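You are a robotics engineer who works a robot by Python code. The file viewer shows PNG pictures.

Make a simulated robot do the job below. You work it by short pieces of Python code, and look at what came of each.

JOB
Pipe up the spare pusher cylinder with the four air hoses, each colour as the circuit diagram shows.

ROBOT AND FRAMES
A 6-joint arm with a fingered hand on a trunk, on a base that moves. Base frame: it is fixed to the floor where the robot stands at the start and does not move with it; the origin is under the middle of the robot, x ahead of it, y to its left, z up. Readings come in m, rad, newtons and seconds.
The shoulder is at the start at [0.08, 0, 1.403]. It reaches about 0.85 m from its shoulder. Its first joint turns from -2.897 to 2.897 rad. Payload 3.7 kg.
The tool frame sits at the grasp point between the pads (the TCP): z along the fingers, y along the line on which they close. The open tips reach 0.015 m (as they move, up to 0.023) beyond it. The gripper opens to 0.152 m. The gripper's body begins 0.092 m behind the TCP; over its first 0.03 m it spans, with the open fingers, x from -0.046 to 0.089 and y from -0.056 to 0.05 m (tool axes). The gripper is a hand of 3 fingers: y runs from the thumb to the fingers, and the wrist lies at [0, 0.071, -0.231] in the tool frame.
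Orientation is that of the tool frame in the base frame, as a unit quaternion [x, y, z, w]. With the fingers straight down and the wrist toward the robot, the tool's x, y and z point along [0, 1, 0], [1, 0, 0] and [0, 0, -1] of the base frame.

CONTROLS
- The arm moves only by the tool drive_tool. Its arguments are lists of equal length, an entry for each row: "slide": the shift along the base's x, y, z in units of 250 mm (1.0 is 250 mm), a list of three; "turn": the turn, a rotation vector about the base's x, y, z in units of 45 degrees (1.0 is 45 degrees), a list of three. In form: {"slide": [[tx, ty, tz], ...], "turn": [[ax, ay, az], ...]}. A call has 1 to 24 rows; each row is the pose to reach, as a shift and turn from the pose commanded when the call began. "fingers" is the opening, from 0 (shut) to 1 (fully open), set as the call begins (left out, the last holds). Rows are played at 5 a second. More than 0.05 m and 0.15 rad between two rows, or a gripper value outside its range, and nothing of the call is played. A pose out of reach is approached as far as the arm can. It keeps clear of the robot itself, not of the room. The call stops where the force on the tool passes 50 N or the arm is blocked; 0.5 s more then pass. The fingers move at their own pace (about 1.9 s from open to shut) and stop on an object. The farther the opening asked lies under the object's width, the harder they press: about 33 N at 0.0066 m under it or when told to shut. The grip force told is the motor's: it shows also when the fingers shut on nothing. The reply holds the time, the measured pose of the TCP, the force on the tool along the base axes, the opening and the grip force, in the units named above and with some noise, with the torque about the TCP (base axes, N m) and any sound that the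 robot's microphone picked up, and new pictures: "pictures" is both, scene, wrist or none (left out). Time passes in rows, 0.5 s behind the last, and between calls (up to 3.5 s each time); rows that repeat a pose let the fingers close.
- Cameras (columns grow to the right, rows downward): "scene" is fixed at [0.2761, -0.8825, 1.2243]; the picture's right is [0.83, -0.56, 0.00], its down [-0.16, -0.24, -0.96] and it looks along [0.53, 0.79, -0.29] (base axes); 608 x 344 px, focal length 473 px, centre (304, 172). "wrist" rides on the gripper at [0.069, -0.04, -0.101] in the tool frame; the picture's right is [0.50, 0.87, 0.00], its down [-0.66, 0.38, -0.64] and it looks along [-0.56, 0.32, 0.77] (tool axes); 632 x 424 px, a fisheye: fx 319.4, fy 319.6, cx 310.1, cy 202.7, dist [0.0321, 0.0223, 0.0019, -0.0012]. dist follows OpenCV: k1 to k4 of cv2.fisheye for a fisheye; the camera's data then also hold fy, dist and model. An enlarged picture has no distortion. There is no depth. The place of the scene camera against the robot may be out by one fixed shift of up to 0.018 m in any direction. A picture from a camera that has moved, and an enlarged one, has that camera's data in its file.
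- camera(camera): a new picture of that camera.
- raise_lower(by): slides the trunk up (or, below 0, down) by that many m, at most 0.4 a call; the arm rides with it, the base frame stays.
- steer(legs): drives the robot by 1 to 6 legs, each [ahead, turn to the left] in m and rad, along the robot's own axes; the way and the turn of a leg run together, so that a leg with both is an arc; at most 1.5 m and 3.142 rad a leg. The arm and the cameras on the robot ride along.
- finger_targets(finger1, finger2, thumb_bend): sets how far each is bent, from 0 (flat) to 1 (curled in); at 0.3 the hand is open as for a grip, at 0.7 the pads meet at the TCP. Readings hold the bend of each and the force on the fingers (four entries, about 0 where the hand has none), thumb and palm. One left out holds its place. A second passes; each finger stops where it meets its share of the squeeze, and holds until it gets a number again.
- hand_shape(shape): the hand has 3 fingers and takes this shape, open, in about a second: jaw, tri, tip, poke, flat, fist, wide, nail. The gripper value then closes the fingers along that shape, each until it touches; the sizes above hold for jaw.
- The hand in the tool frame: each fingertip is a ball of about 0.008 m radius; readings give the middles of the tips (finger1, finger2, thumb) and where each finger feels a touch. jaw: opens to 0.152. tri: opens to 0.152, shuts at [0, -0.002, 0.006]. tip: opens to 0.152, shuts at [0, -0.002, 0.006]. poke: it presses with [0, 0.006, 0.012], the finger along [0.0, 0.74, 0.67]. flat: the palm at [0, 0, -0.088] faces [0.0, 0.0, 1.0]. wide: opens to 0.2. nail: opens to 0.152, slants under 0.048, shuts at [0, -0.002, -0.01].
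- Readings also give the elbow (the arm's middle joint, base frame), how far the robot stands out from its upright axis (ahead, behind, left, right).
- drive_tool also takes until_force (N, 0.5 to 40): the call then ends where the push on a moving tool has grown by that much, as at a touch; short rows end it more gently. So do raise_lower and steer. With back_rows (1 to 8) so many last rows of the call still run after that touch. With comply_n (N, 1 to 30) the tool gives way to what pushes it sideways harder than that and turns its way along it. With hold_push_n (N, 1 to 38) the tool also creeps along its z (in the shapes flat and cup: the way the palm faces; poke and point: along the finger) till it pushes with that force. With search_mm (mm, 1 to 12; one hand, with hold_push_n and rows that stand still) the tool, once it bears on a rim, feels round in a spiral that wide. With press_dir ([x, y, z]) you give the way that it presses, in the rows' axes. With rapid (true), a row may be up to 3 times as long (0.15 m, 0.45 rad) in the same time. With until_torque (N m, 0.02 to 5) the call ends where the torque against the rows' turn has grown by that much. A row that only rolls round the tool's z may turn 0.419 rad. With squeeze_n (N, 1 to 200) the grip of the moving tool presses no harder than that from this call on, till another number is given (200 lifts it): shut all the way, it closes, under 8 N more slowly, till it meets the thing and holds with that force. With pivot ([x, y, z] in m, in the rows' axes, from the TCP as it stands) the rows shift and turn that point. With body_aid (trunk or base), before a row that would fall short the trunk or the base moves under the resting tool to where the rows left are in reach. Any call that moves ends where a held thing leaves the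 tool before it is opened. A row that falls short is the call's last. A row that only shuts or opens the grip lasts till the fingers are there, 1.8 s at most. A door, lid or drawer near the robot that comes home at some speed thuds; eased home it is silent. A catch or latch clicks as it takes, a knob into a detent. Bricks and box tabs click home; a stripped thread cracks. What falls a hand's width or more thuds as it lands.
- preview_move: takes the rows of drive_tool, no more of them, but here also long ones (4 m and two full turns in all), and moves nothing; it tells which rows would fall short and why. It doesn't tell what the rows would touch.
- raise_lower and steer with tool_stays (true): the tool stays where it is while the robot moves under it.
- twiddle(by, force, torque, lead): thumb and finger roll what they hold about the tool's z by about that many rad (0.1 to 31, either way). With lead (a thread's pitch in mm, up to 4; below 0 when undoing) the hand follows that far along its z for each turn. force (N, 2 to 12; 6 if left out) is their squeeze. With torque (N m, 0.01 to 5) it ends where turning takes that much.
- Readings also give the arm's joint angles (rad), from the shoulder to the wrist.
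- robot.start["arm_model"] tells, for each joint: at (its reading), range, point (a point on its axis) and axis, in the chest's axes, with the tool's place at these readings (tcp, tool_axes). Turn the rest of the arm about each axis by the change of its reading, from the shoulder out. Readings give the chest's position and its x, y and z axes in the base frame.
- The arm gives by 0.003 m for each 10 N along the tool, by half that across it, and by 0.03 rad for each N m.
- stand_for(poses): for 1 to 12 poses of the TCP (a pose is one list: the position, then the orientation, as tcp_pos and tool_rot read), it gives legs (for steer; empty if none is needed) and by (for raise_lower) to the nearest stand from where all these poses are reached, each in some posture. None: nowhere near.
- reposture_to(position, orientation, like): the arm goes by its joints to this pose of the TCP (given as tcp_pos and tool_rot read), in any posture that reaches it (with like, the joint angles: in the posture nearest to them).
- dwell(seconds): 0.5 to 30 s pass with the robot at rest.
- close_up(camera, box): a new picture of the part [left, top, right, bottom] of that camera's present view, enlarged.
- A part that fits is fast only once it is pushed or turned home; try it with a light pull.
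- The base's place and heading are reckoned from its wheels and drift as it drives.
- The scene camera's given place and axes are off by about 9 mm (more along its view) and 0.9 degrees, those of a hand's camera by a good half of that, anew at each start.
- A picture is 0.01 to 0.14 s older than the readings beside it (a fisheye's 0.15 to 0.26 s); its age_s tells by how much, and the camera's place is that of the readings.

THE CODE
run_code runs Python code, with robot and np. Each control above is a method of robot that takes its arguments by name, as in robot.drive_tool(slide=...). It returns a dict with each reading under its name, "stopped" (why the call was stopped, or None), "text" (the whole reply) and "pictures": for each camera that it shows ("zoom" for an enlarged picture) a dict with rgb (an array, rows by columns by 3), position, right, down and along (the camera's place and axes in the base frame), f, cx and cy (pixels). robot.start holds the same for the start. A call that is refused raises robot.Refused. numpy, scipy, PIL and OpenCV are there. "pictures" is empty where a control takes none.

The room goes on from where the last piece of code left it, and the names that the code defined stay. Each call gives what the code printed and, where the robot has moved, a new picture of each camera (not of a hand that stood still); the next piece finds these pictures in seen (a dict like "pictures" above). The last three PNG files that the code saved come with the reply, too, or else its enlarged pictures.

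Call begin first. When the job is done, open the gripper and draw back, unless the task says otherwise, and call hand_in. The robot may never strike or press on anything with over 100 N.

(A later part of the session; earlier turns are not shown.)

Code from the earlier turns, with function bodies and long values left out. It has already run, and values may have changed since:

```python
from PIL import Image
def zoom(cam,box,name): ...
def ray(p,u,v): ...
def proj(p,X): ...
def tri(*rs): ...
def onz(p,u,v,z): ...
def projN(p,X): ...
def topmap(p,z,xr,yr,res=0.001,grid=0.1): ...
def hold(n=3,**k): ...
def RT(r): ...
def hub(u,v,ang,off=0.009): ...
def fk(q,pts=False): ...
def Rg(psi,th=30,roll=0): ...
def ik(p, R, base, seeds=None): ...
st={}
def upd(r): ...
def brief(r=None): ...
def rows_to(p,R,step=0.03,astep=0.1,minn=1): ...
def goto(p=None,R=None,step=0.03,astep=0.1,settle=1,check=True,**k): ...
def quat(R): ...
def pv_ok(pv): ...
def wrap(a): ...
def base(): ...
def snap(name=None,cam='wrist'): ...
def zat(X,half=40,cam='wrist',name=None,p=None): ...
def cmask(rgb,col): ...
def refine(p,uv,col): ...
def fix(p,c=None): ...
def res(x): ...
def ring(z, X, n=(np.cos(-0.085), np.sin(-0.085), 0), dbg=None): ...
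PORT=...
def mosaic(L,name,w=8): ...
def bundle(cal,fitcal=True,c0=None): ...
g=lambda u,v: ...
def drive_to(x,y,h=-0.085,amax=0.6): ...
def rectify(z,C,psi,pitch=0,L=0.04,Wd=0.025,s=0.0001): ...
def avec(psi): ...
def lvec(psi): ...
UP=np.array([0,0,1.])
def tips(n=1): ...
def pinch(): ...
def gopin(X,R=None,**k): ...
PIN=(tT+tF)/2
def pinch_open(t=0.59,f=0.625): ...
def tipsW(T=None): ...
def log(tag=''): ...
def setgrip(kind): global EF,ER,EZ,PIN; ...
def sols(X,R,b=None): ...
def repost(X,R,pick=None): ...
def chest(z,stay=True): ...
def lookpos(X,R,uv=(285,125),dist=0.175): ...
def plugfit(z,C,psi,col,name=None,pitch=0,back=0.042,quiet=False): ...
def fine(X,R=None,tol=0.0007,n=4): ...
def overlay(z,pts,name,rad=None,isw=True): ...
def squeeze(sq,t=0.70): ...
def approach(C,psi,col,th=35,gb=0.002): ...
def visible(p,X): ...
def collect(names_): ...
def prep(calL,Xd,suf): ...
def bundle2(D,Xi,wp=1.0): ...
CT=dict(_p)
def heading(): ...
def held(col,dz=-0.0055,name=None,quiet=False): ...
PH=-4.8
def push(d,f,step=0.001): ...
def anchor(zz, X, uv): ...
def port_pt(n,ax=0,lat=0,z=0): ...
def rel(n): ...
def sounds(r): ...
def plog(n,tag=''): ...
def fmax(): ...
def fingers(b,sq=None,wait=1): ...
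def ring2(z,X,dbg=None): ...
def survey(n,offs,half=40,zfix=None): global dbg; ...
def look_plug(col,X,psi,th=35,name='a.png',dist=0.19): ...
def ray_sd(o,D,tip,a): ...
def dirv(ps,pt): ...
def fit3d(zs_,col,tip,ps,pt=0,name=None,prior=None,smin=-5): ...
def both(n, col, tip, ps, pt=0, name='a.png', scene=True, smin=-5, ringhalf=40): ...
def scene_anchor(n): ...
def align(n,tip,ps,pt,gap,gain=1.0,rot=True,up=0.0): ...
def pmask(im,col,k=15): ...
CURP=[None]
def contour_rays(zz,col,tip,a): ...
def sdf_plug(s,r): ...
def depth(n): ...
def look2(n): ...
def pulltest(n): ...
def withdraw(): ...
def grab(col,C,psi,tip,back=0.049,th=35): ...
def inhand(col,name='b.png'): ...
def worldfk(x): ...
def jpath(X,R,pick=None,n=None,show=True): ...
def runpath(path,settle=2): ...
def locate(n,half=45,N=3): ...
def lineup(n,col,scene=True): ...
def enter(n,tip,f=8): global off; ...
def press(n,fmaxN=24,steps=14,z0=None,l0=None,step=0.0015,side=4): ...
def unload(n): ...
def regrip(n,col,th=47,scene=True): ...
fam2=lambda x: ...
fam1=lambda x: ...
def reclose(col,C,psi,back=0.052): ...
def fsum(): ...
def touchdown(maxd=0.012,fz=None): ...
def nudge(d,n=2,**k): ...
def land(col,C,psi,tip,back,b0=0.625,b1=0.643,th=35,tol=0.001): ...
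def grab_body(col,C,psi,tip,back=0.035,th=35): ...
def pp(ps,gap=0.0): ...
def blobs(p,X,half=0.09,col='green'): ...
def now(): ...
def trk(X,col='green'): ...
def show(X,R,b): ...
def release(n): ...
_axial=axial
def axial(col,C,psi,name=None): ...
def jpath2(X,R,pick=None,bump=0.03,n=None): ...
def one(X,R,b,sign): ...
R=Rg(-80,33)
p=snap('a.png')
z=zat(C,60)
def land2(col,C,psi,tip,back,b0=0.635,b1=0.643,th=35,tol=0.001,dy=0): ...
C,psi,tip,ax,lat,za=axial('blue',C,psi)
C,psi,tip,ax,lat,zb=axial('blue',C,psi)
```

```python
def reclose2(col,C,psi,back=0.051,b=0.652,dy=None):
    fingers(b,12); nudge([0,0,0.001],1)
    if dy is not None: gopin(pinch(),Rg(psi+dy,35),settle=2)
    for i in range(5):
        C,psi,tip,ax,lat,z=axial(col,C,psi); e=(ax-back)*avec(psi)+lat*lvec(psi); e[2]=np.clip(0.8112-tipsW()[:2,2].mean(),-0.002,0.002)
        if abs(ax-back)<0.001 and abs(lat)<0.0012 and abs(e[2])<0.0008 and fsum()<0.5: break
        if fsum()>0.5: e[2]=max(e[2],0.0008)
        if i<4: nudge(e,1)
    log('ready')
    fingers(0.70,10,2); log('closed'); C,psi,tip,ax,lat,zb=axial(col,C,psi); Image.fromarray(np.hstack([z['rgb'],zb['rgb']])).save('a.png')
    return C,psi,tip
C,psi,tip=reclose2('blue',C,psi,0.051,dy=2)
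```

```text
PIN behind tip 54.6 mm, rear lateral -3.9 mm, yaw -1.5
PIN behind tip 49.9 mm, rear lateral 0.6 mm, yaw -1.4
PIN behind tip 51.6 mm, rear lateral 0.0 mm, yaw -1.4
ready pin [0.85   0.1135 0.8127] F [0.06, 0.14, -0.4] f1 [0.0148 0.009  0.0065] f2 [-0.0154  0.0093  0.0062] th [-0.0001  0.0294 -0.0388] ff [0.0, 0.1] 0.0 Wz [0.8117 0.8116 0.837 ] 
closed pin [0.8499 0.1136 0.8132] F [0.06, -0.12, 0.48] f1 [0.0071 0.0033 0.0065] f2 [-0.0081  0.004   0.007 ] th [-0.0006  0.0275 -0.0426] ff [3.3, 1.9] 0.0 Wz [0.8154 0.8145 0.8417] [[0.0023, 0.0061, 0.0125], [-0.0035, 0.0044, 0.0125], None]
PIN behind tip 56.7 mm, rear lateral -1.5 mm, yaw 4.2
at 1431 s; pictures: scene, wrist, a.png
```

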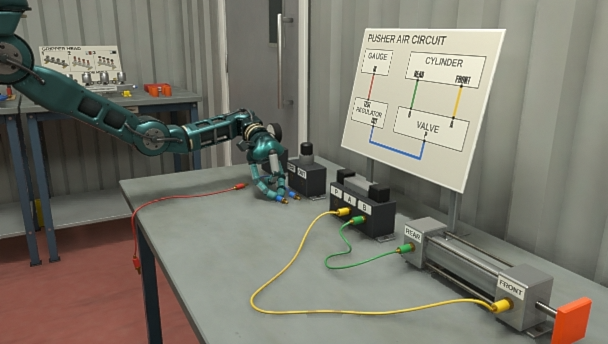

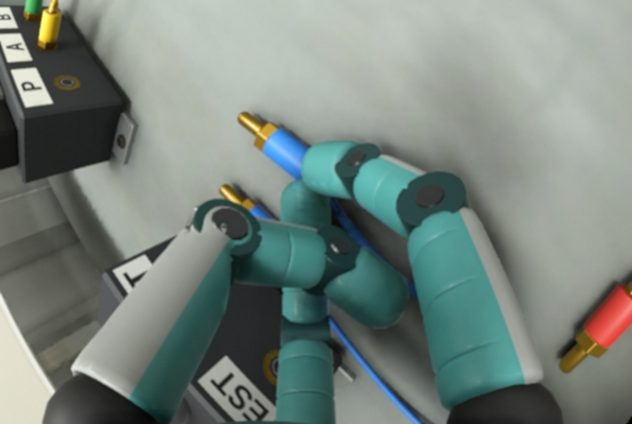

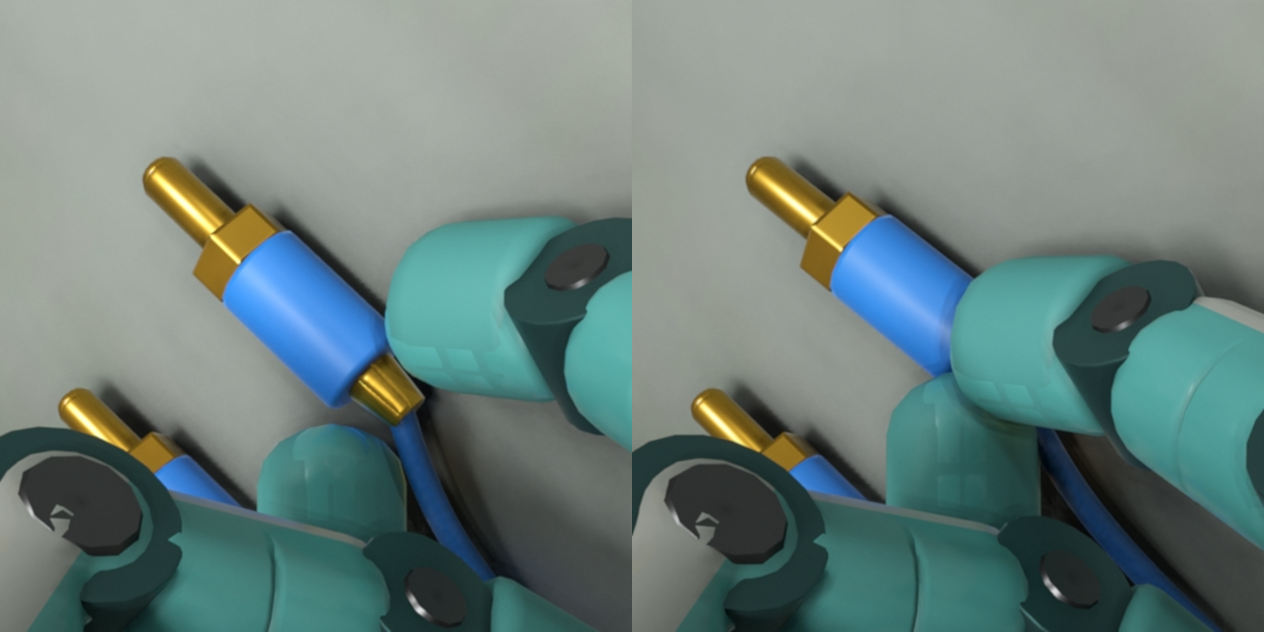

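```python
def reclose3(col,C,psi,back=0.0525,b=0.662,zt=0.8108,al=True):
    fingers(b,12,2)
    C,psi,tip,ax,lat,z=axial(col,C,psi)
    if al and abs(psi-heading())>3: gopin(pinch(),Rg(psi,35),settle=2)
    for i in range(6):
        C,psi,tip,ax,lat,z=axial(col,C,psi); e=(ax-back)*avec(psi)+lat*lvec(psi); e[2]=np.clip(zt-pinch()[2],-0.002,0.002)
        if fsum()>0.9: e[2]=max(e[2],0.0005)
        if abs(ax-back)<0.0012 and abs(lat)<0.0013 and abs(e[2])<0.0007 and fsum()<0.9: break
        if i<5: nudge(e,1)
    log('ready')
    fingers(0.70,11,2); log('closed'); C,psi,tip,ax,lat,zb=axial(col,C,psi); Image.fromarray(np.hstack([z['rgb'],zb['rgb']])).save('a.png')
    return C,psi,tip
C,psi,tip=reclose3('blue',C,psi)
```

```text
PIN behind tip 55.6 mm, rear lateral -1.9 mm, yaw 2.7
PIN behind tip 55.6 mm, rear lateral -1.8 mm, yaw 2.7
PIN behind tip 52.0 mm, rear lateral -0.6 mm, yaw 2.6
ready pin [0.8474 0.1101 0.8108] F [-0.03, -0.31, 0.01] f1 [0.0141 0.008  0.0058] f2 [-0.0137  0.0079  0.0055] th [-0.0012  0.0297 -0.04  ] ff [0.0, 0.1] 0.0 Wz [0.811  0.8111 0.8359] 
closed pin [0.8474 0.1102 0.8109] F [0.32, 0.3, 0.2] f1 [0.0072 0.004  0.0061] f2 [-0.0102  0.0057  0.0083] th [ 0.0005  0.0279 -0.0442] ff [3.5, 2.7] 0.1 Wz [0.8131 0.8102 0.8405] [[0.002, 0.0049, 0.0094], [-0.0047, 0.0054, 0.0105], None]
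PIN behind tip 55.6 mm, rear lateral -1.3 mm, yaw 4.5
at 1438 s; pictures: scene, wrist, a.png
```

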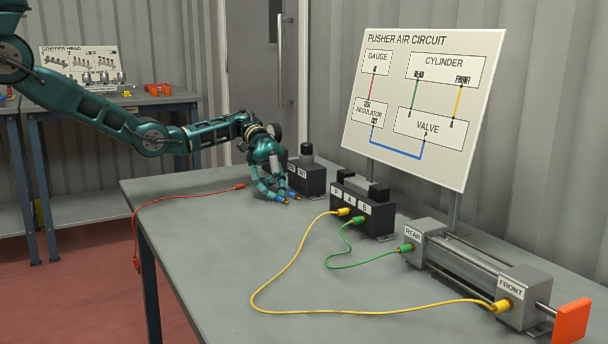

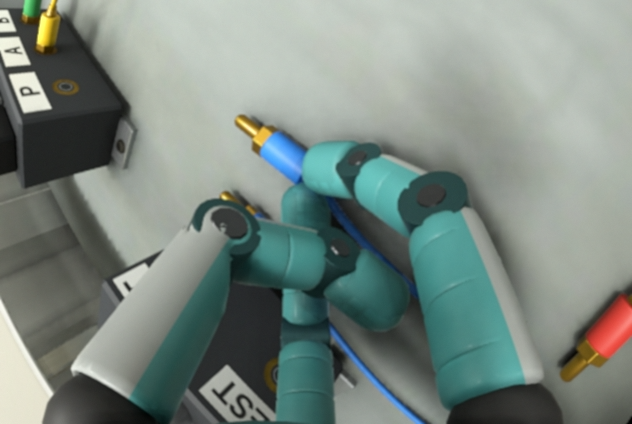

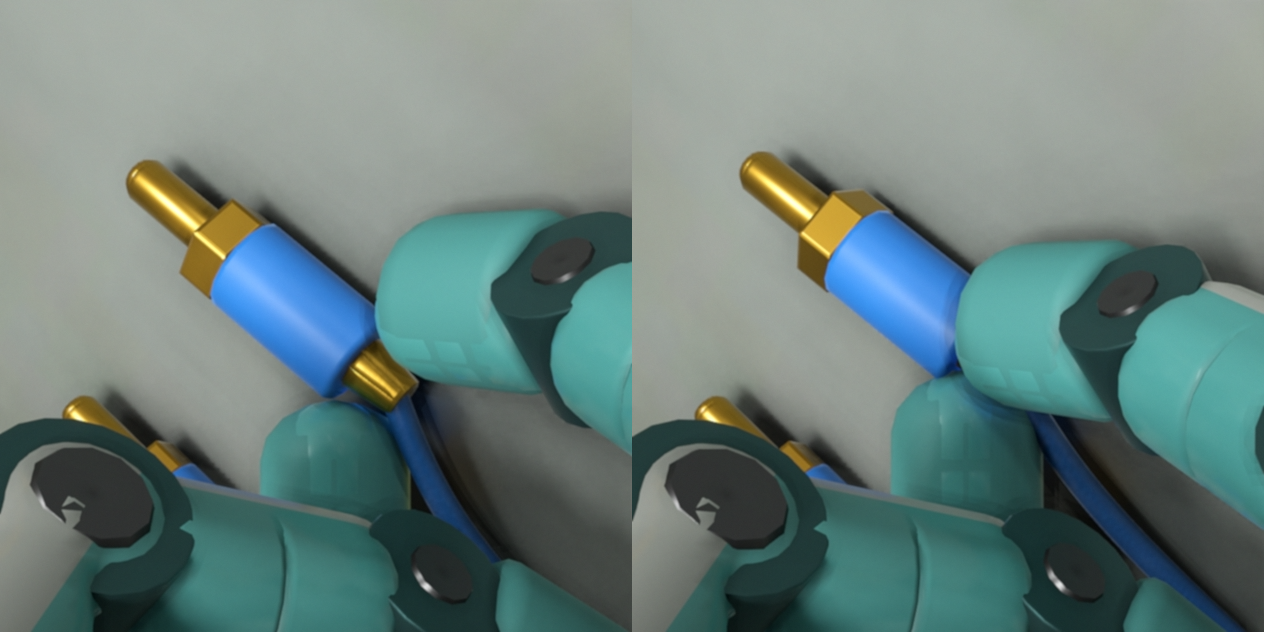

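```python
fingers(0.712,15); log('sq')
for i in range(3): nudge([-0.001,0,0.005],2); log()
gopin(pinch()+[-0.025,-0.02,0.005],step=0.006,settle=2)
CURP[0]=None; inhand('blue'); zat(pinch()+[0.01,-0.01,0],20,'scene','c.png')
```

```text
sq pin [0.8475 0.1105 0.8105] F [-0.15, 0.21, 0.52] f1 [0.0056 0.003  0.0049] f2 [-0.0093  0.0058  0.0054] th [ 0.0004  0.0275 -0.0451] ff [5.0, 3.3] 0.0 Wz [0.8142 0.8121 0.841 ] [[0.001, 0.0057, 0.0133], [-0.0046, 0.0042, 0.011], None]
 pin [0.8455 0.1103 0.8145] F [-0.49, -0.03, 0.02] f1 [0.0056 0.003  0.0049] f2 [-0.0093  0.0058  0.0054] th [ 0.0004  0.0275 -0.0451] ff [5.1, 3.1] 0.1 Wz [0.8182 0.8161 0.845 ] [[0.0019, 0.0057, 0.0133], [-0.0045, 0.0035, 0.0126], None]
 pin [0.8446 0.109  0.8185] F [0.13, 0.34, -0.01] f1 [0.0056 0.003  0.0049] f2 [-0.0093  0.0058  0.0054] th [ 0.0004  0.0275 -0.0451] ff [5.1, 3.1] 0.0 Wz [0.8222 0.8201 0.849 ] [[0.0022, 0.0062, 0.0123], [-0.0051, 0.0039, 0.0122], None]
 pin [0.8456 0.11   0.8257] F [0.16, -0.19, -0.2] f1 [0.0056 0.003  0.0049] f2 [-0.0093  0.0058  0.0054] th [ 0.0004  0.0275 -0.0451] ff [5.0, 3.3] 0.0 Wz [0.8294 0.8273 0.8562] [[0.0016, 0.0054, 0.0128], [-0.0051, 0.0035, 0.0128], None]
in hand: tip ax 50.7 lat -14.6 up 24.8, yaw -17.7 pitch 27.1 rms 0.34 [74]
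at 1445 s; pictures: scene, wrist, b.png, c.png
```

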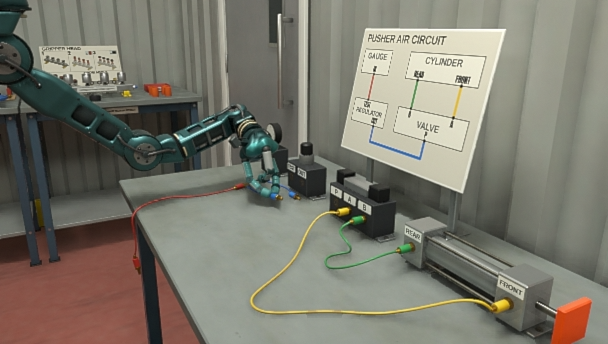

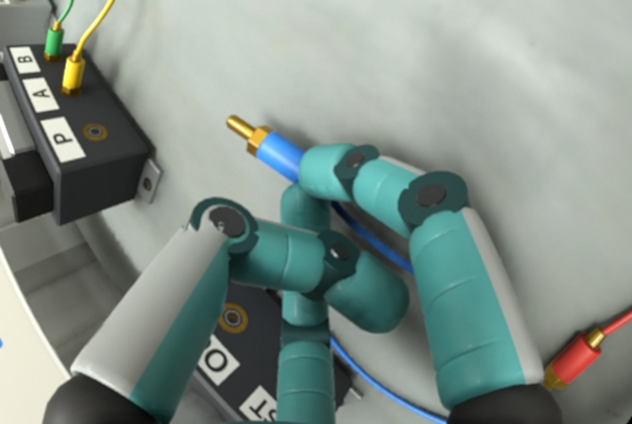

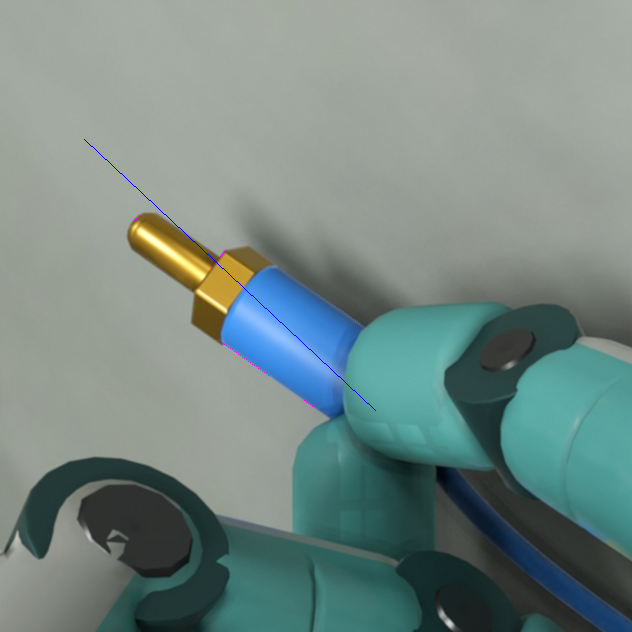

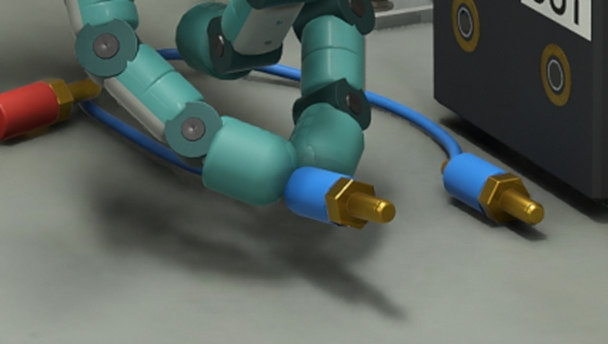

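```python
gopin([0.815,0.02,0.832],Rg(-82,35),step=0.008); log(); z1=zat(np.array([0.84,0.12,0.82]),34,'scene')
gopin([0.77,-0.01,0.832],Rg(-70,35),step=0.008,astep=0.04); gopin([0.735,-0.01,0.832],Rg(-62,35),step=0.008,astep=0.04,settle=2); log(); z2=zat(np.array([0.84,0.12,0.82]),34,'scene')
Image.fromarray(np.vstack([z1['rgb'],z2['rgb']])).save('a.png'); brief()
```

```text
pin [0.8147 0.0181 0.8319] F [0.1, -0.4, -0.3] f1 [0.0056 0.003  0.0049] f2 [-0.0084  0.0051  0.0059] th [ 0.0004  0.0275 -0.0451] ff [5.0, 3.2] 0.0 Wz [0.8355 0.8336 0.8624] [[0.0018, 0.0054, 0.0128], [-0.0053, 0.0037, 0.0117], None]
 pin [ 0.7348 -0.0103  0.8319] F [-0.07, 0.03, -0.14] f1 [0.0056 0.003  0.0049] f2 [-0.0084  0.0051  0.0059] th [ 0.0004  0.0275 -0.0451] ff [5.1, 3.3] 0.1 Wz [0.8356 0.8335 0.8626] [[0.0014, 0.0063, 0.0121], [-0.0059, 0.0039, 0.0123], None]
t 1451.0 p [0.7371, -0.0144, 0.8413] F [-0.07, 0.03, -0.14] q [0.274, 0.323, 0.0, 1.95, -0.738, -1.164, -2.587] bend [0.71, 0.69, 1.0] ff [5.1, 3.3, 0.0, 0.0, 0.1, 0.0] stop None {}
at 1451 s; pictures: scene, wrist, a.png
```

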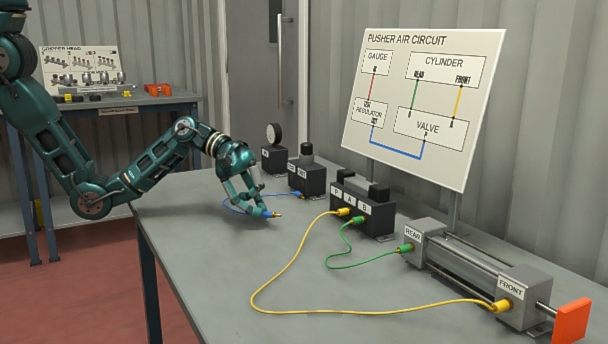

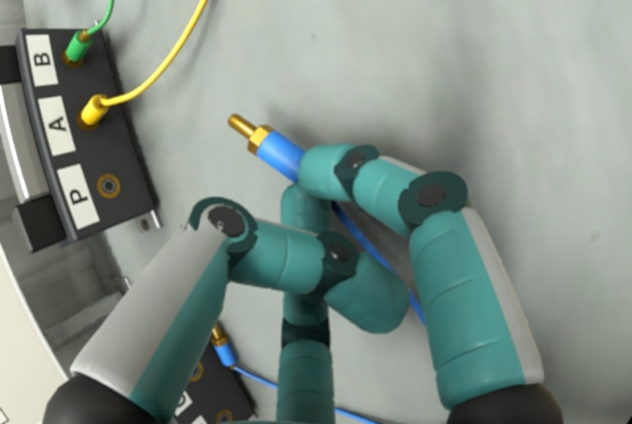

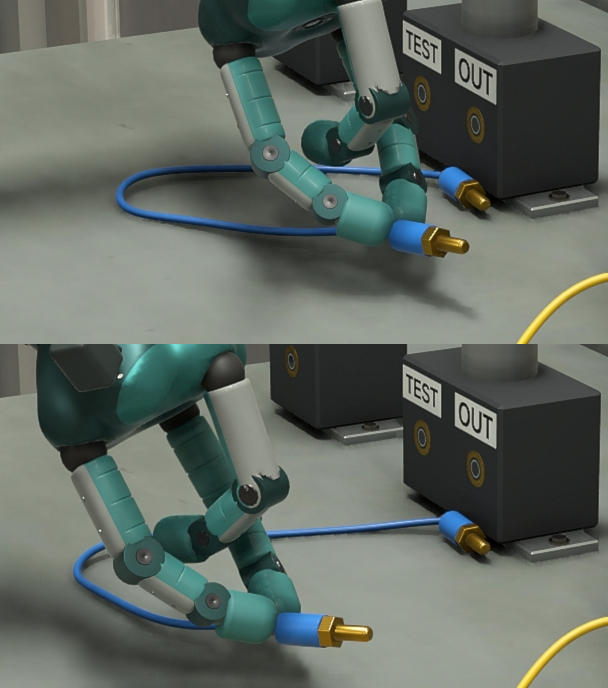

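```python
s=snap(None,'scene'); Image.fromarray(s['rgb']).resize((1216,688)).save('a.png'); zoom('scene',[0,200,250,344],'b.png'); zoom('scene',[100,160,300,273],'c.png'); print(st['r']['text'][-400:])
```

```text
74, 0.323, 0.0, 1.95, -0.738, -1.164, -2.587]
elbow: [0.442, 0.2362, 0.8473]
joints allow a turn about the tool's z of: [1.396, -0.349]
trunk travel left (down, up): [-0.522, 0.318]
robot x, y, heading: [0.2285, 0.3005, -0.114]
stands out: [0.562, 0.268, 0.304, 0.304]
chest position: [0.2332, 0.2999, 1.1612]
chest axes: [[0.9935, -0.1135, -0.0001], [0.1135, 0.9935, 0.0001], [0.0001, -0.0001, 1.0]]
at 1451 s; pictures: a.png, b.png, c.png
```

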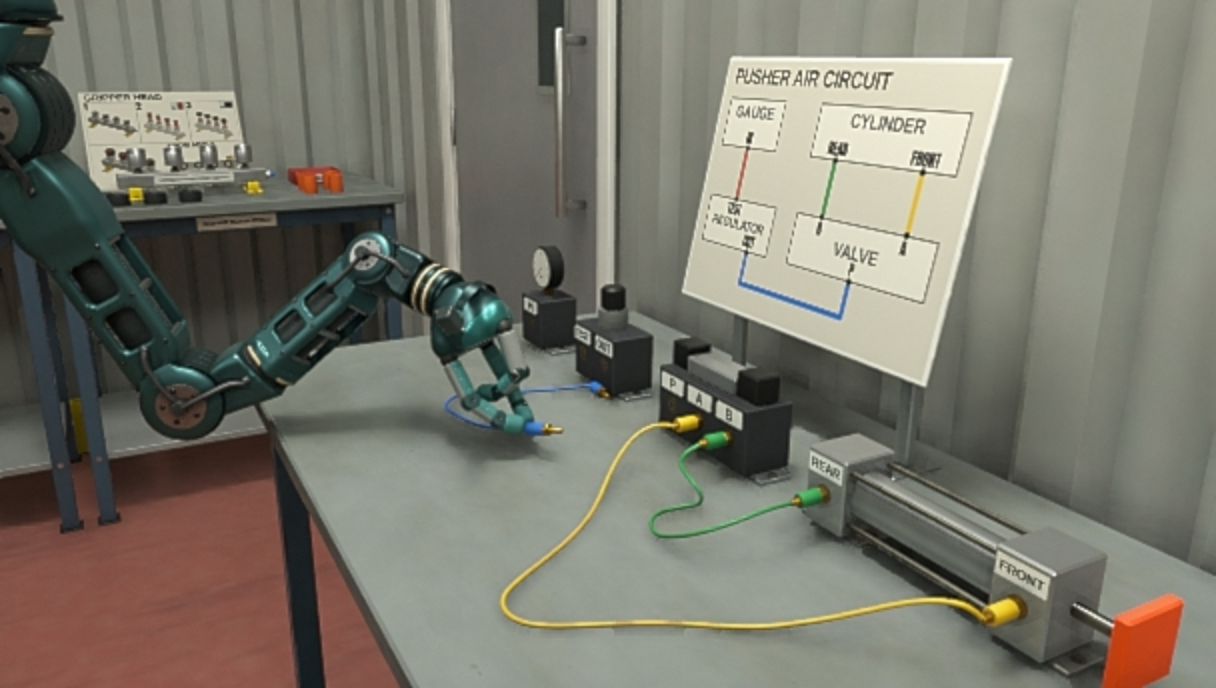

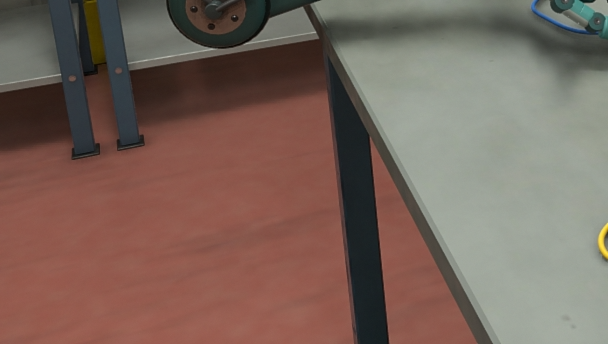

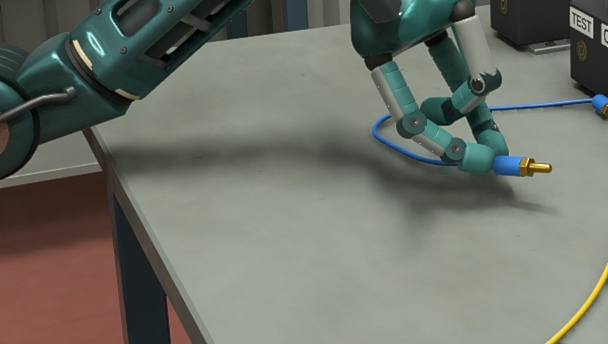

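```python
def setdown(zmin=0.8105):
    gopin([pinch()[0],pinch()[1],0.820],step=0.004,settle=2)
    for i in range(12):
        if st['r']['mean force'][2]>0.9 or pinch()[2]<zmin+0.002: break
        nudge([0,0,-0.0013],1)
    log('on table')
setdown(); fingers(0.655,12,2); log('open')
o,im=blobs(snap(),pinch(),0.07,'blue'); print(o)
z=zat(pinch()+0.018*avec(heading()),95); C,psi,tip=plugfit(z,o[0][0],o[0][1],'blue','b.png'); Image.fromarray(z['rgb']).save('a.png'); print(heading())
```

```text
on table pin [ 0.7346 -0.0097  0.8119] F [-0.28, -0.01, -0.35] f1 [0.0056 0.003  0.0049] f2 [-0.0084  0.0051  0.0059] th [ 0.0004  0.0275 -0.0451] ff [5.1, 3.3] 0.1 Wz [0.8156 0.8135 0.8426] [[0.0018, 0.0066, 0.0131], [-0.0043, 0.0039, 0.0122], None]
open pin [ 0.7345 -0.0097  0.812 ] F [-0.17, -0.53, 0.46] f1 [0.0161 0.0088 0.0064] f2 [-0.0137  0.0074  0.0059] th [-0.0005  0.0303 -0.0403] ff [0.0, 0.0] 0.0 Wz [0.8112 0.8123 0.8371] 
[(array([ 0.7484, -0.0289,  0.8075]), np.float64(-73.67334205891352))]
plug C [ 0.7489 -0.0296  0.8075] psi -70.5 tip [ 0.7597 -0.0603  0.8075] w stem 6.71 body 14.86 n 95/169
-61.80016096793856
at 1460 s; pictures: scene, wrist, b.png, a.png
```

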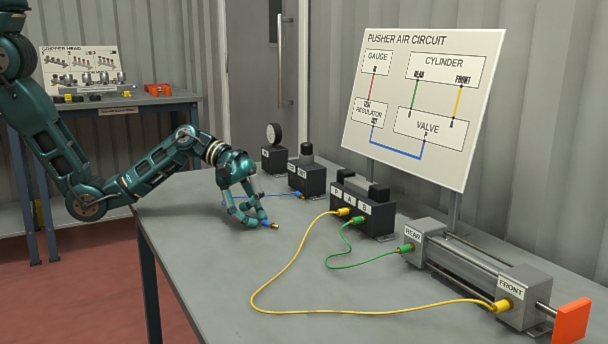

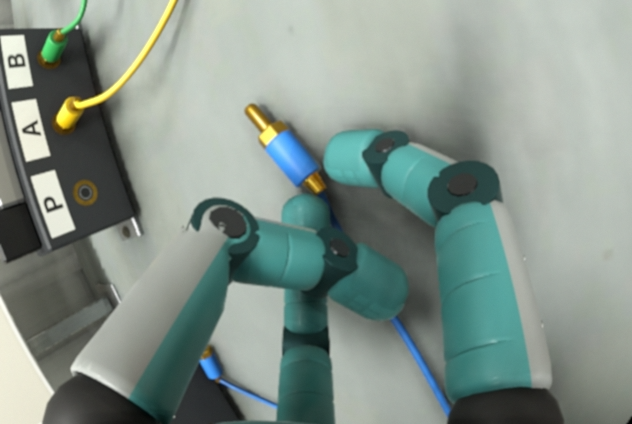

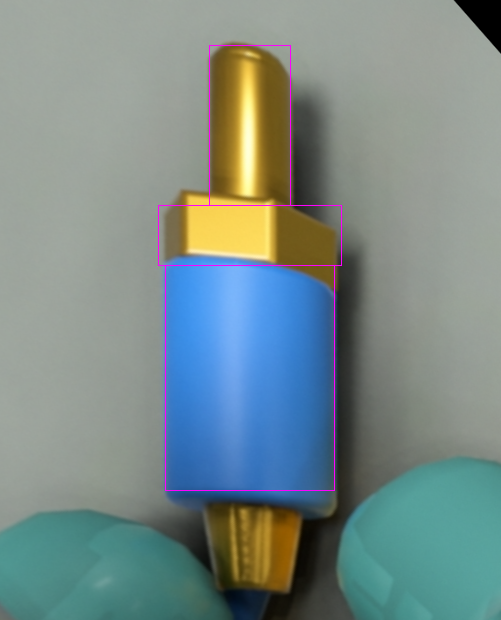

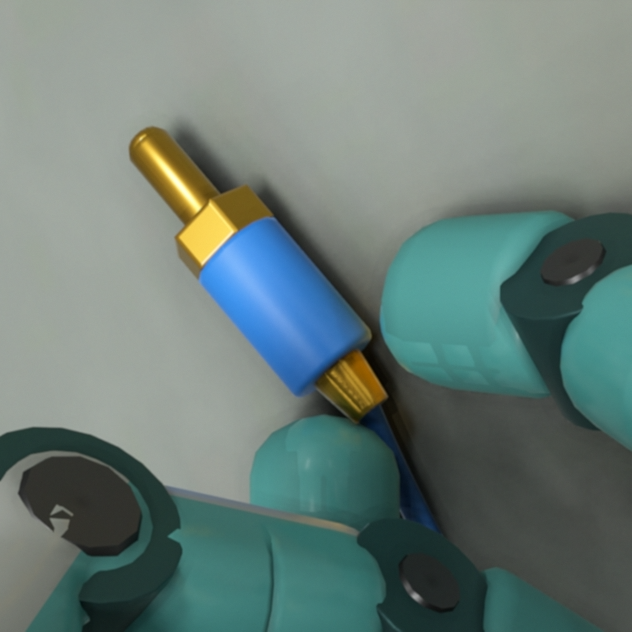

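```python
C,psi,tip=reclose3('blue',C,psi,back=0.0505,b=0.658)
```

```text
PIN behind tip 55.2 mm, rear lateral 4.4 mm, yaw -8.8
PIN behind tip 54.9 mm, rear lateral -3.7 mm, yaw -6.1
Traceback (most recent call last):
  File "code167", line 1, in <module>
    C,psi,tip=reclose3('blue',C,psi,back=0.0505,b=0.658)
              ~~~~~~~~^^^^^^^^^^^^^^^^^^^^^^^^^^^^^^^^^^
  File "code162", line 6, in reclose3
    C,psi,tip,ax,lat,z=axial(col,C,psi); e=(ax-back)*avec(psi)+lat*lvec(psi); e[2]=np.clip(zt-pinch()[2],-0.002,0.002)
                       ~~~~~^^^^^^^^^^^
  File "code141", line 6, in axial
    Image.fromarray(o[5]['rgb']).save('a.png'); raise Exception('fit jumped %s %s -> %s %s'%(C,psi,o[0],o[1]))
                                                ^^^^^^^^^^^^^^^^^^^^^^^^^^^^^^^^^^^^^^^^^^^^^^^^^^^^^^^^^^^^^^
Exception: fit jumped [ 0.7488 -0.0296  0.8075] -70.61001728772386 -> [ 0.7392 -0.0324  0.8075] -76.77203293120746
at 1464 s; pictures: scene, wrist, a.png
```

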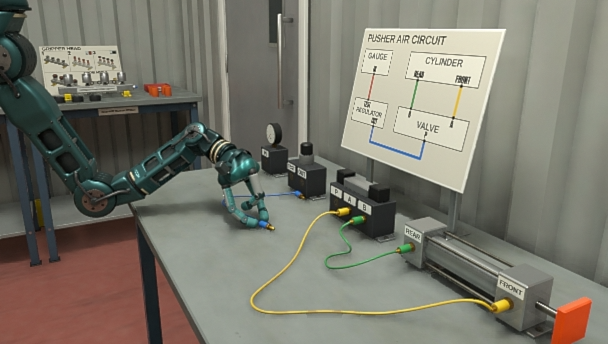

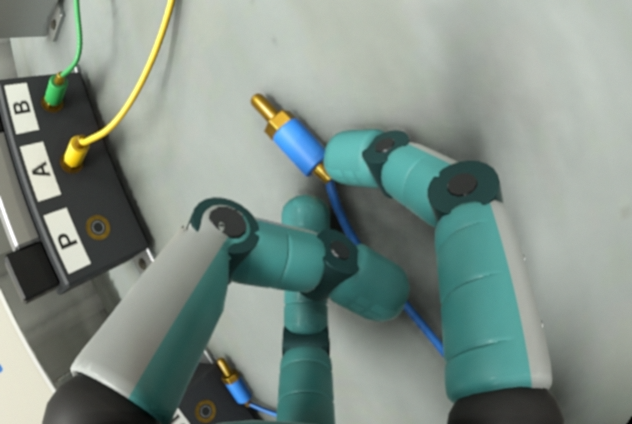

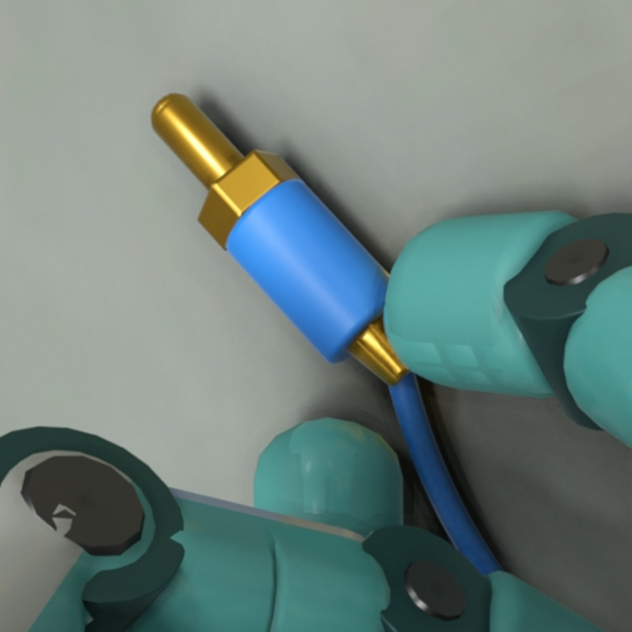

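```python
def axial(col,C,psi,name=None):
    o=_axial(col,C,psi,name)
    if abs(o[1]-psi)>16 or np.linalg.norm(o[0]-C)>0.014:
        Image.fromarray(o[5]['rgb']).save('a.png'); raise Exception('fit jumped %s %s -> %s %s'%(C,psi,o[0],o[1]))
    return o
C,psi,tip=reclose3('blue',np.array([0.7392,-0.0324,0.8075]),-76.8,back=0.0505,b=0.658)
```

```text
PIN behind tip 54.9 mm, rear lateral -3.6 mm, yaw -6.1
PIN behind tip 56.1 mm, rear lateral -3.9 mm, yaw 0.2
PIN behind tip 49.0 mm, rear lateral -0.0 mm, yaw 0.1
PIN behind tip 51.2 mm, rear lateral 0.2 mm, yaw 0.0
ready pin [ 0.7328 -0.0151  0.8108] F [-0.16, 0.08, 0.32] f1 [0.0161 0.0088 0.0064] f2 [-0.0145  0.0089  0.0052] th [-0.0002  0.0291 -0.0401] ff [0.2, 0.0] 0.0 Wz [0.8099 0.8109 0.8362] 
closed pin [ 0.7325 -0.0147  0.8107] F [0.18, 0.4, 1.2] f1 [0.0101 0.0054 0.0071] f2 [-0.009   0.0049  0.0075] th [-0.0005  0.0282 -0.0432] ff [4.3, 3.1] 0.0 Wz [0.8112 0.8111 0.8392] [[0.0032, 0.0063, 0.0093], [-0.0033, 0.0052, 0.0107], None]
PIN behind tip 57.5 mm, rear lateral -0.9 mm, yaw 3.2
at 1471 s; pictures: scene, wrist, a.png
```

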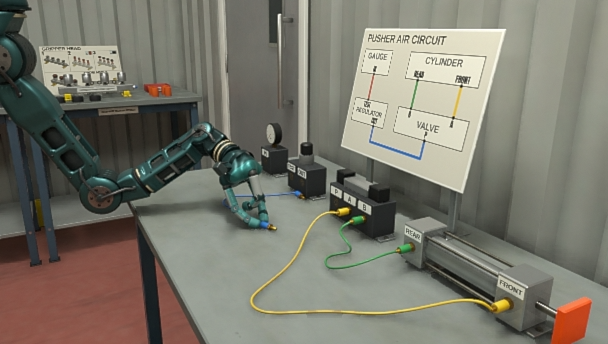

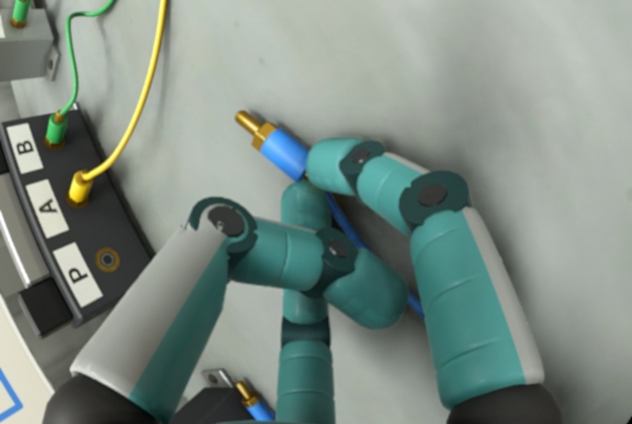

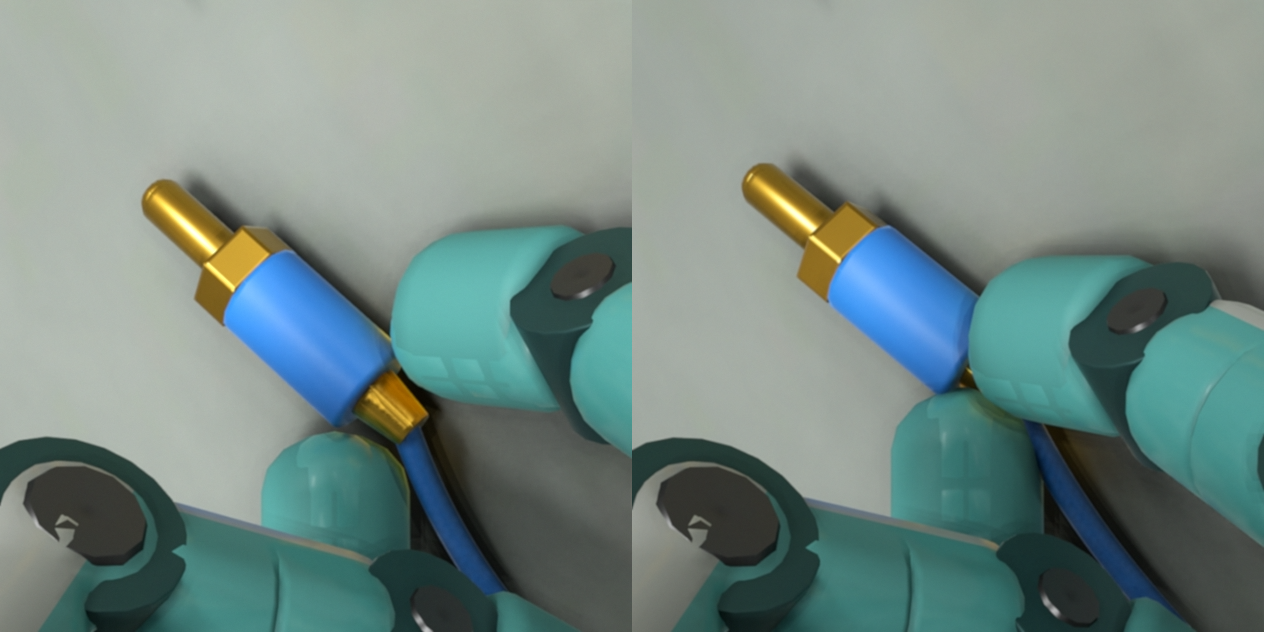

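```python
def inhand(col,name='b.png'):
    ps=heading(); z=fix(zat(pinch()+0.025*avec(ps),100)); CURP[0]=None; best=None
    th=np.degrees(np.arccos(-st['R'][2,2])); p0=th-38
    for dy,dp in ((0,0),(8,0),(-8,0),(0,-10),(0,10)):
        try: o=fit3d([z],col,pinch()-0.002*lvec(ps)-0.003*UP+0.055*dirv(ps+dy,p0+dp),ps+dy,p0+dp,None)
        except Exception as e: continue
        sc=o[3]+20/max(1,o[4][0])
        if best is None or sc<best[0]: best=(sc,o)
        if o[3]<0.1 and o[4][0]>170: break
    tip,p2,pt,rms,nn=best[1]
    if name: tip,p2,pt,rms,nn=fit3d([z],col,tip,p2,pt,name)
    pin=z['position']+st['R']@(PIN-CT['position']); d=tip-pin
    print('in hand: tip ax %.1f lat %.1f up %.1f, yaw %.1f pitch %.1f rms %.2f'%(d@avec(ps)*1e3,d@lvec(ps)*1e3,d[2]*1e3,p2-ps,pt,rms),nn); return tip,p2,pt
fingers(0.708,14); log('sq')
for i in range(3): nudge([0,0,0.005],2); log()
inhand('blue'); zat(pinch()+[0.01,-0.01,0],20,'scene','c.png')
```

```text
sq pin [ 0.7312 -0.0146  0.8096] F [-0.94, 0.01, 1.6] f1 [0.0091 0.0056 0.0065] f2 [-0.009   0.0049  0.0075] th [-0.0004  0.0292 -0.0423] ff [5.8, 3.4] 0.1 Wz [0.8104 0.8101 0.8367] [[0.0028, 0.0061, 0.0099], [-0.0027, 0.0047, 0.01], None]
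 pin [ 0.7329 -0.0154  0.8161] F [0.27, -0.15, -0.17] f1 [0.0091 0.0056 0.0065] f2 [-0.009   0.0049  0.0075] th [-0.0004  0.0292 -0.0423] ff [4.0, 3.1] 0.0 Wz [0.817  0.8166 0.8434] [[0.0029, 0.007, 0.01], [-0.0036, 0.0051, 0.0107], None]
 pin [ 0.7324 -0.0152  0.8204] F [0.02, -0.06, -0.23] f1 [0.0091 0.0056 0.0065] f2 [-0.009   0.0049  0.0075] th [-0.0004  0.0292 -0.0423] ff [4.2, 3.2] 0.0 Wz [0.8212 0.8209 0.8476] [[0.0022, 0.0062, 0.0097], [-0.0043, 0.0049, 0.0111], None]
 pin [ 0.7308 -0.0154  0.8244] F [0.6, -0.26, -0.01] f1 [0.0091 0.0056 0.0065] f2 [-0.009   0.0049  0.0075] th [-0.0004  0.0292 -0.0423] ff [4.0, 3.2] 0.1 Wz [0.8252 0.8249 0.8517] [[0.0028, 0.0057, 0.0101], [-0.0038, 0.005, 0.0113], None]
in hand: tip ax 54.1 lat 3.2 up -8.9, yaw 7.4 pitch -9.4 rms 0.11 [183]
at 1476 s; pictures: scene, wrist, b.png, c.png
```

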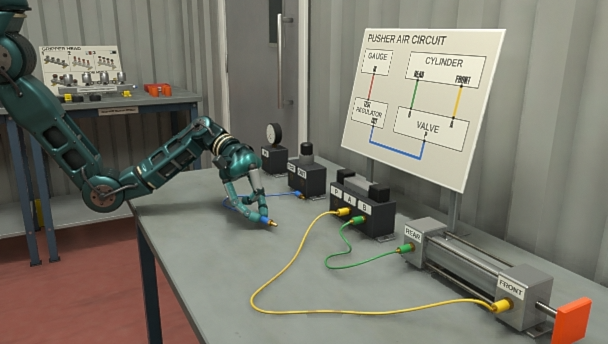

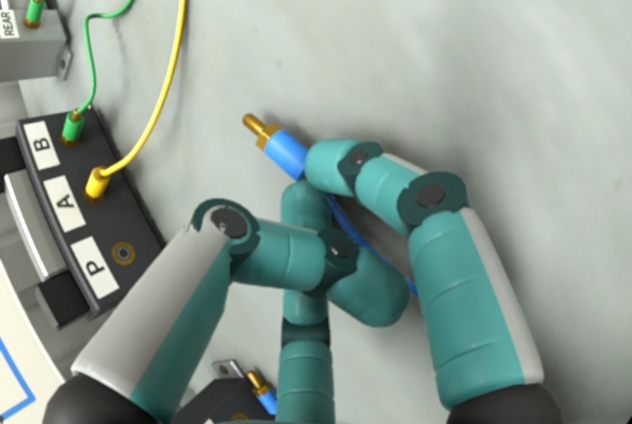

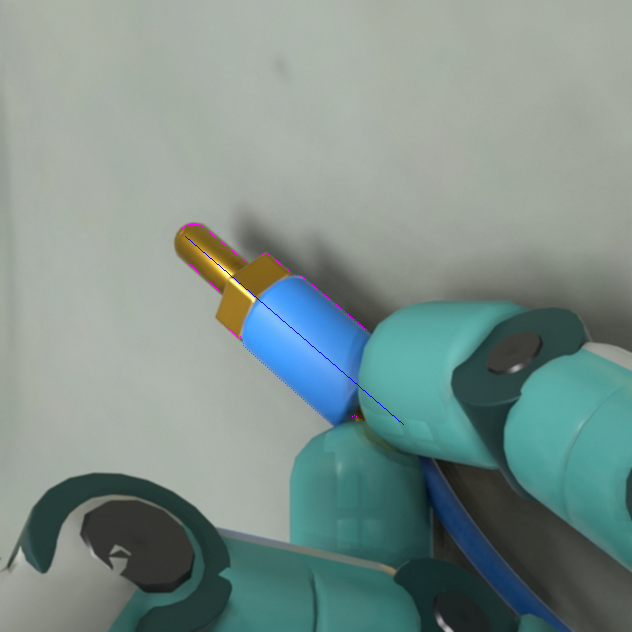

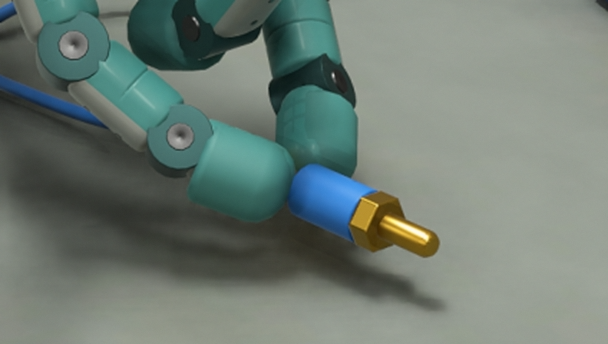

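```python
PORT['P']=np.array([0.901,-0.072,0.842]); PORT['OUT']=np.array([0.915,0.089,0.841]); PORT['TEST']=np.array([0.9206,0.149,0.841]); PORT['IN']=np.array([0.9377,0.318,0.840])
gopin([0.75,-0.03,0.862],Rg(-62,37),step=0.008,astep=0.04); chest(1.225,True); log(); brief()
print(show(port_pt('P',-0.03),Rg(PH-5,44),base()))
path=jpath2(port_pt('P',-0.11,0,0.022),Rg(PH-6,44),pick=lambda x:(x[3]>0)*10,bump=0.04)
```

```text
pin [ 0.7509 -0.0302  0.8607] F [-0.3, -0.4, 0.2] f1 [0.0091 0.0056 0.0065] f2 [-0.009   0.0049  0.0075] th [-0.0004  0.0292 -0.0423] ff [3.9, 3.0] 0.0 Wz [0.8616 0.8613 0.8868] [[0.0029, 0.0064, 0.0092], [-0.0042, 0.0051, 0.011], None]
t 1479.9 p [0.753, -0.0341, 0.8702] F [-0.3, -0.4, 0.2] q [0.297, 0.314, 0.0, 1.794, -0.801, -1.004, -2.457] bend [0.69, 0.69, 1.0] ff [3.9, 3.0, 0.0, 0.1, 0.0, 0.0] stop None {}
[[0.62, 0.59, 1.14, -1.99, 0.62, -1.13], [0.62, 0.59, 1.14, 1.15, -0.62, 2.01]]
[ 0.29  0.29  1.81 -0.84 -0.96 -2.42] pinch [ 0.752 -0.031  0.864] wrist [0.656 0.141 1.008] z [ 0.31 -0.55 -0.78] y [-0.36  0.69 -0.63]
[ 0.31  0.18  1.83 -1.04 -0.68 -2.18] pinch [ 0.758 -0.036  0.883] wrist [0.629 0.149 0.976] z [ 0.47 -0.64 -0.6 ] y [-0.28  0.54 -0.79]
[ 0.37  0.12  1.82 -1.25 -0.4  -1.94] pinch [ 0.764 -0.041  0.896] wrist [0.605 0.136 0.951] z [ 0.61 -0.65 -0.46] y [-0.26  0.39 -0.88]
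[ 0.47  0.11  1.78 -1.46 -0.12 -1.7 ] pinch [ 0.771 -0.046  0.902] wrist [0.585 0.109 0.937] z [ 0.71 -0.59 -0.39] y [-0.28  0.27 -0.92]
[ 0.58  0.13  1.75 -1.66  0.16 -1.46] pinch [ 0.777 -0.051  0.899] wrist [0.57  0.073 0.936] z [ 0.78 -0.48 -0.4 ] y [-0.35  0.18 -0.92]
[ 0.67  0.21  1.7  -1.87  0.44 -1.21] pinch [ 0.783 -0.056  0.887] wrist [0.565 0.033 0.95 ] z [ 0.8  -0.34 -0.49] y [-0.48  0.14 -0.87]
[ 0.73  0.34  1.61 -2.08  0.72 -0.97] pinch [ 0.789 -0.061  0.87 ] wrist [ 0.577 -0.009  0.979] z [ 0.73 -0.19 -0.66] y [-0.64  0.13 -0.75]
at 1480 s; pictures: scene, wrist
```

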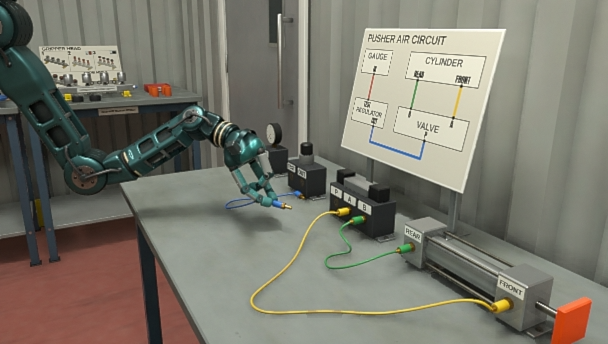

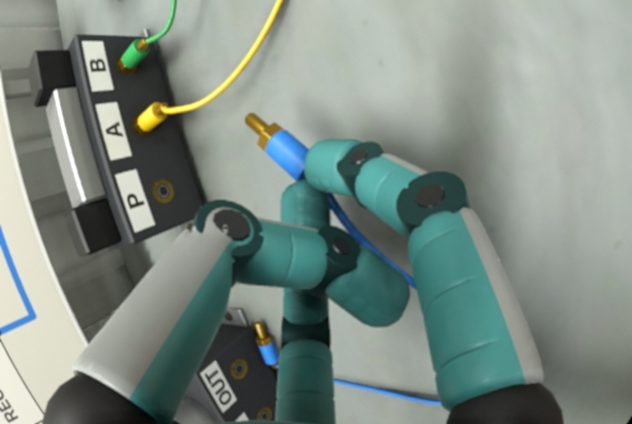

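```python
runpath(path); brief(); log(); n='P'; locate(n); zs=scene_anchor(n); Image.fromarray(zs['rgb']).save('c.png'); zat(PORT[n],45,name='a.png'); inhand('blue'); brief()
```

```text
PATH stopped in row 21: the held thing left the tool; the commanded pose is now the measured one {'stopped in row 21': 'the held thing left the tool; the commanded pose is now the measured one'}
t 1488.8 p [0.7959, -0.0646, 0.8732] F [-0.07, 0.59, -0.47] q [0.735, 0.396, 0.0, 1.574, -2.162, 0.819, -0.88] bend [0.69, 0.7, 1.0] ff [0.0, 0.0, 0.0, 0.0, 0.0, 0.0] stop stopped in row 21: the held thing left the tool; the commanded pose is now the measured one {}
 pin [ 0.7927 -0.064   0.8632] F [-0.07, 0.59, -0.47] f1 [0.008  0.0058 0.0074] f2 [-0.0064  0.0035  0.0056] th [ 0.0007  0.0278 -0.0437] ff [0.0, 0.0] 0.0 Wz [0.8639 0.8667 0.8856] 
P [ 0.902  -0.0725  0.8401] e 0.3
P [ 0.9013 -0.0737  0.8407] e 0.4
P [ 0.9009 -0.0736  0.8418] e 0.3
scene anchor [339.9977 178.1882] 0.00937530597587974 0.7826794128278607 [-0.0052  0.0044  0.0007]
numpy/_core/fromnumeric.py:3860: RuntimeWarning: Mean of empty slice.
  return _methods._mean(a, axis=axis, dtype=dtype,
numpy/_core/_methods.py:144: RuntimeWarning: invalid value encountered in scalar divide
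  ret = ret.dtype.type(ret / rcount)
in hand: tip ax 54.7 lat -2.6 up 0.7, yaw 0.0 pitch 5.6 rms nan [0]
t 1491.1 p [0.7944, -0.0644, 0.8731] F [0.02, 0.0, 0.19] q [0.735, 0.393, 0.0, 1.578, -2.162, 0.819, -0.881] bend [0.69, 0.7, 1.0] ff [0.1, 0.0, 0.0, 0.0, 0.1, 0.0] stop None {}
at 1491 s; pictures: scene, wrist, c.png, a.png, b.png
```

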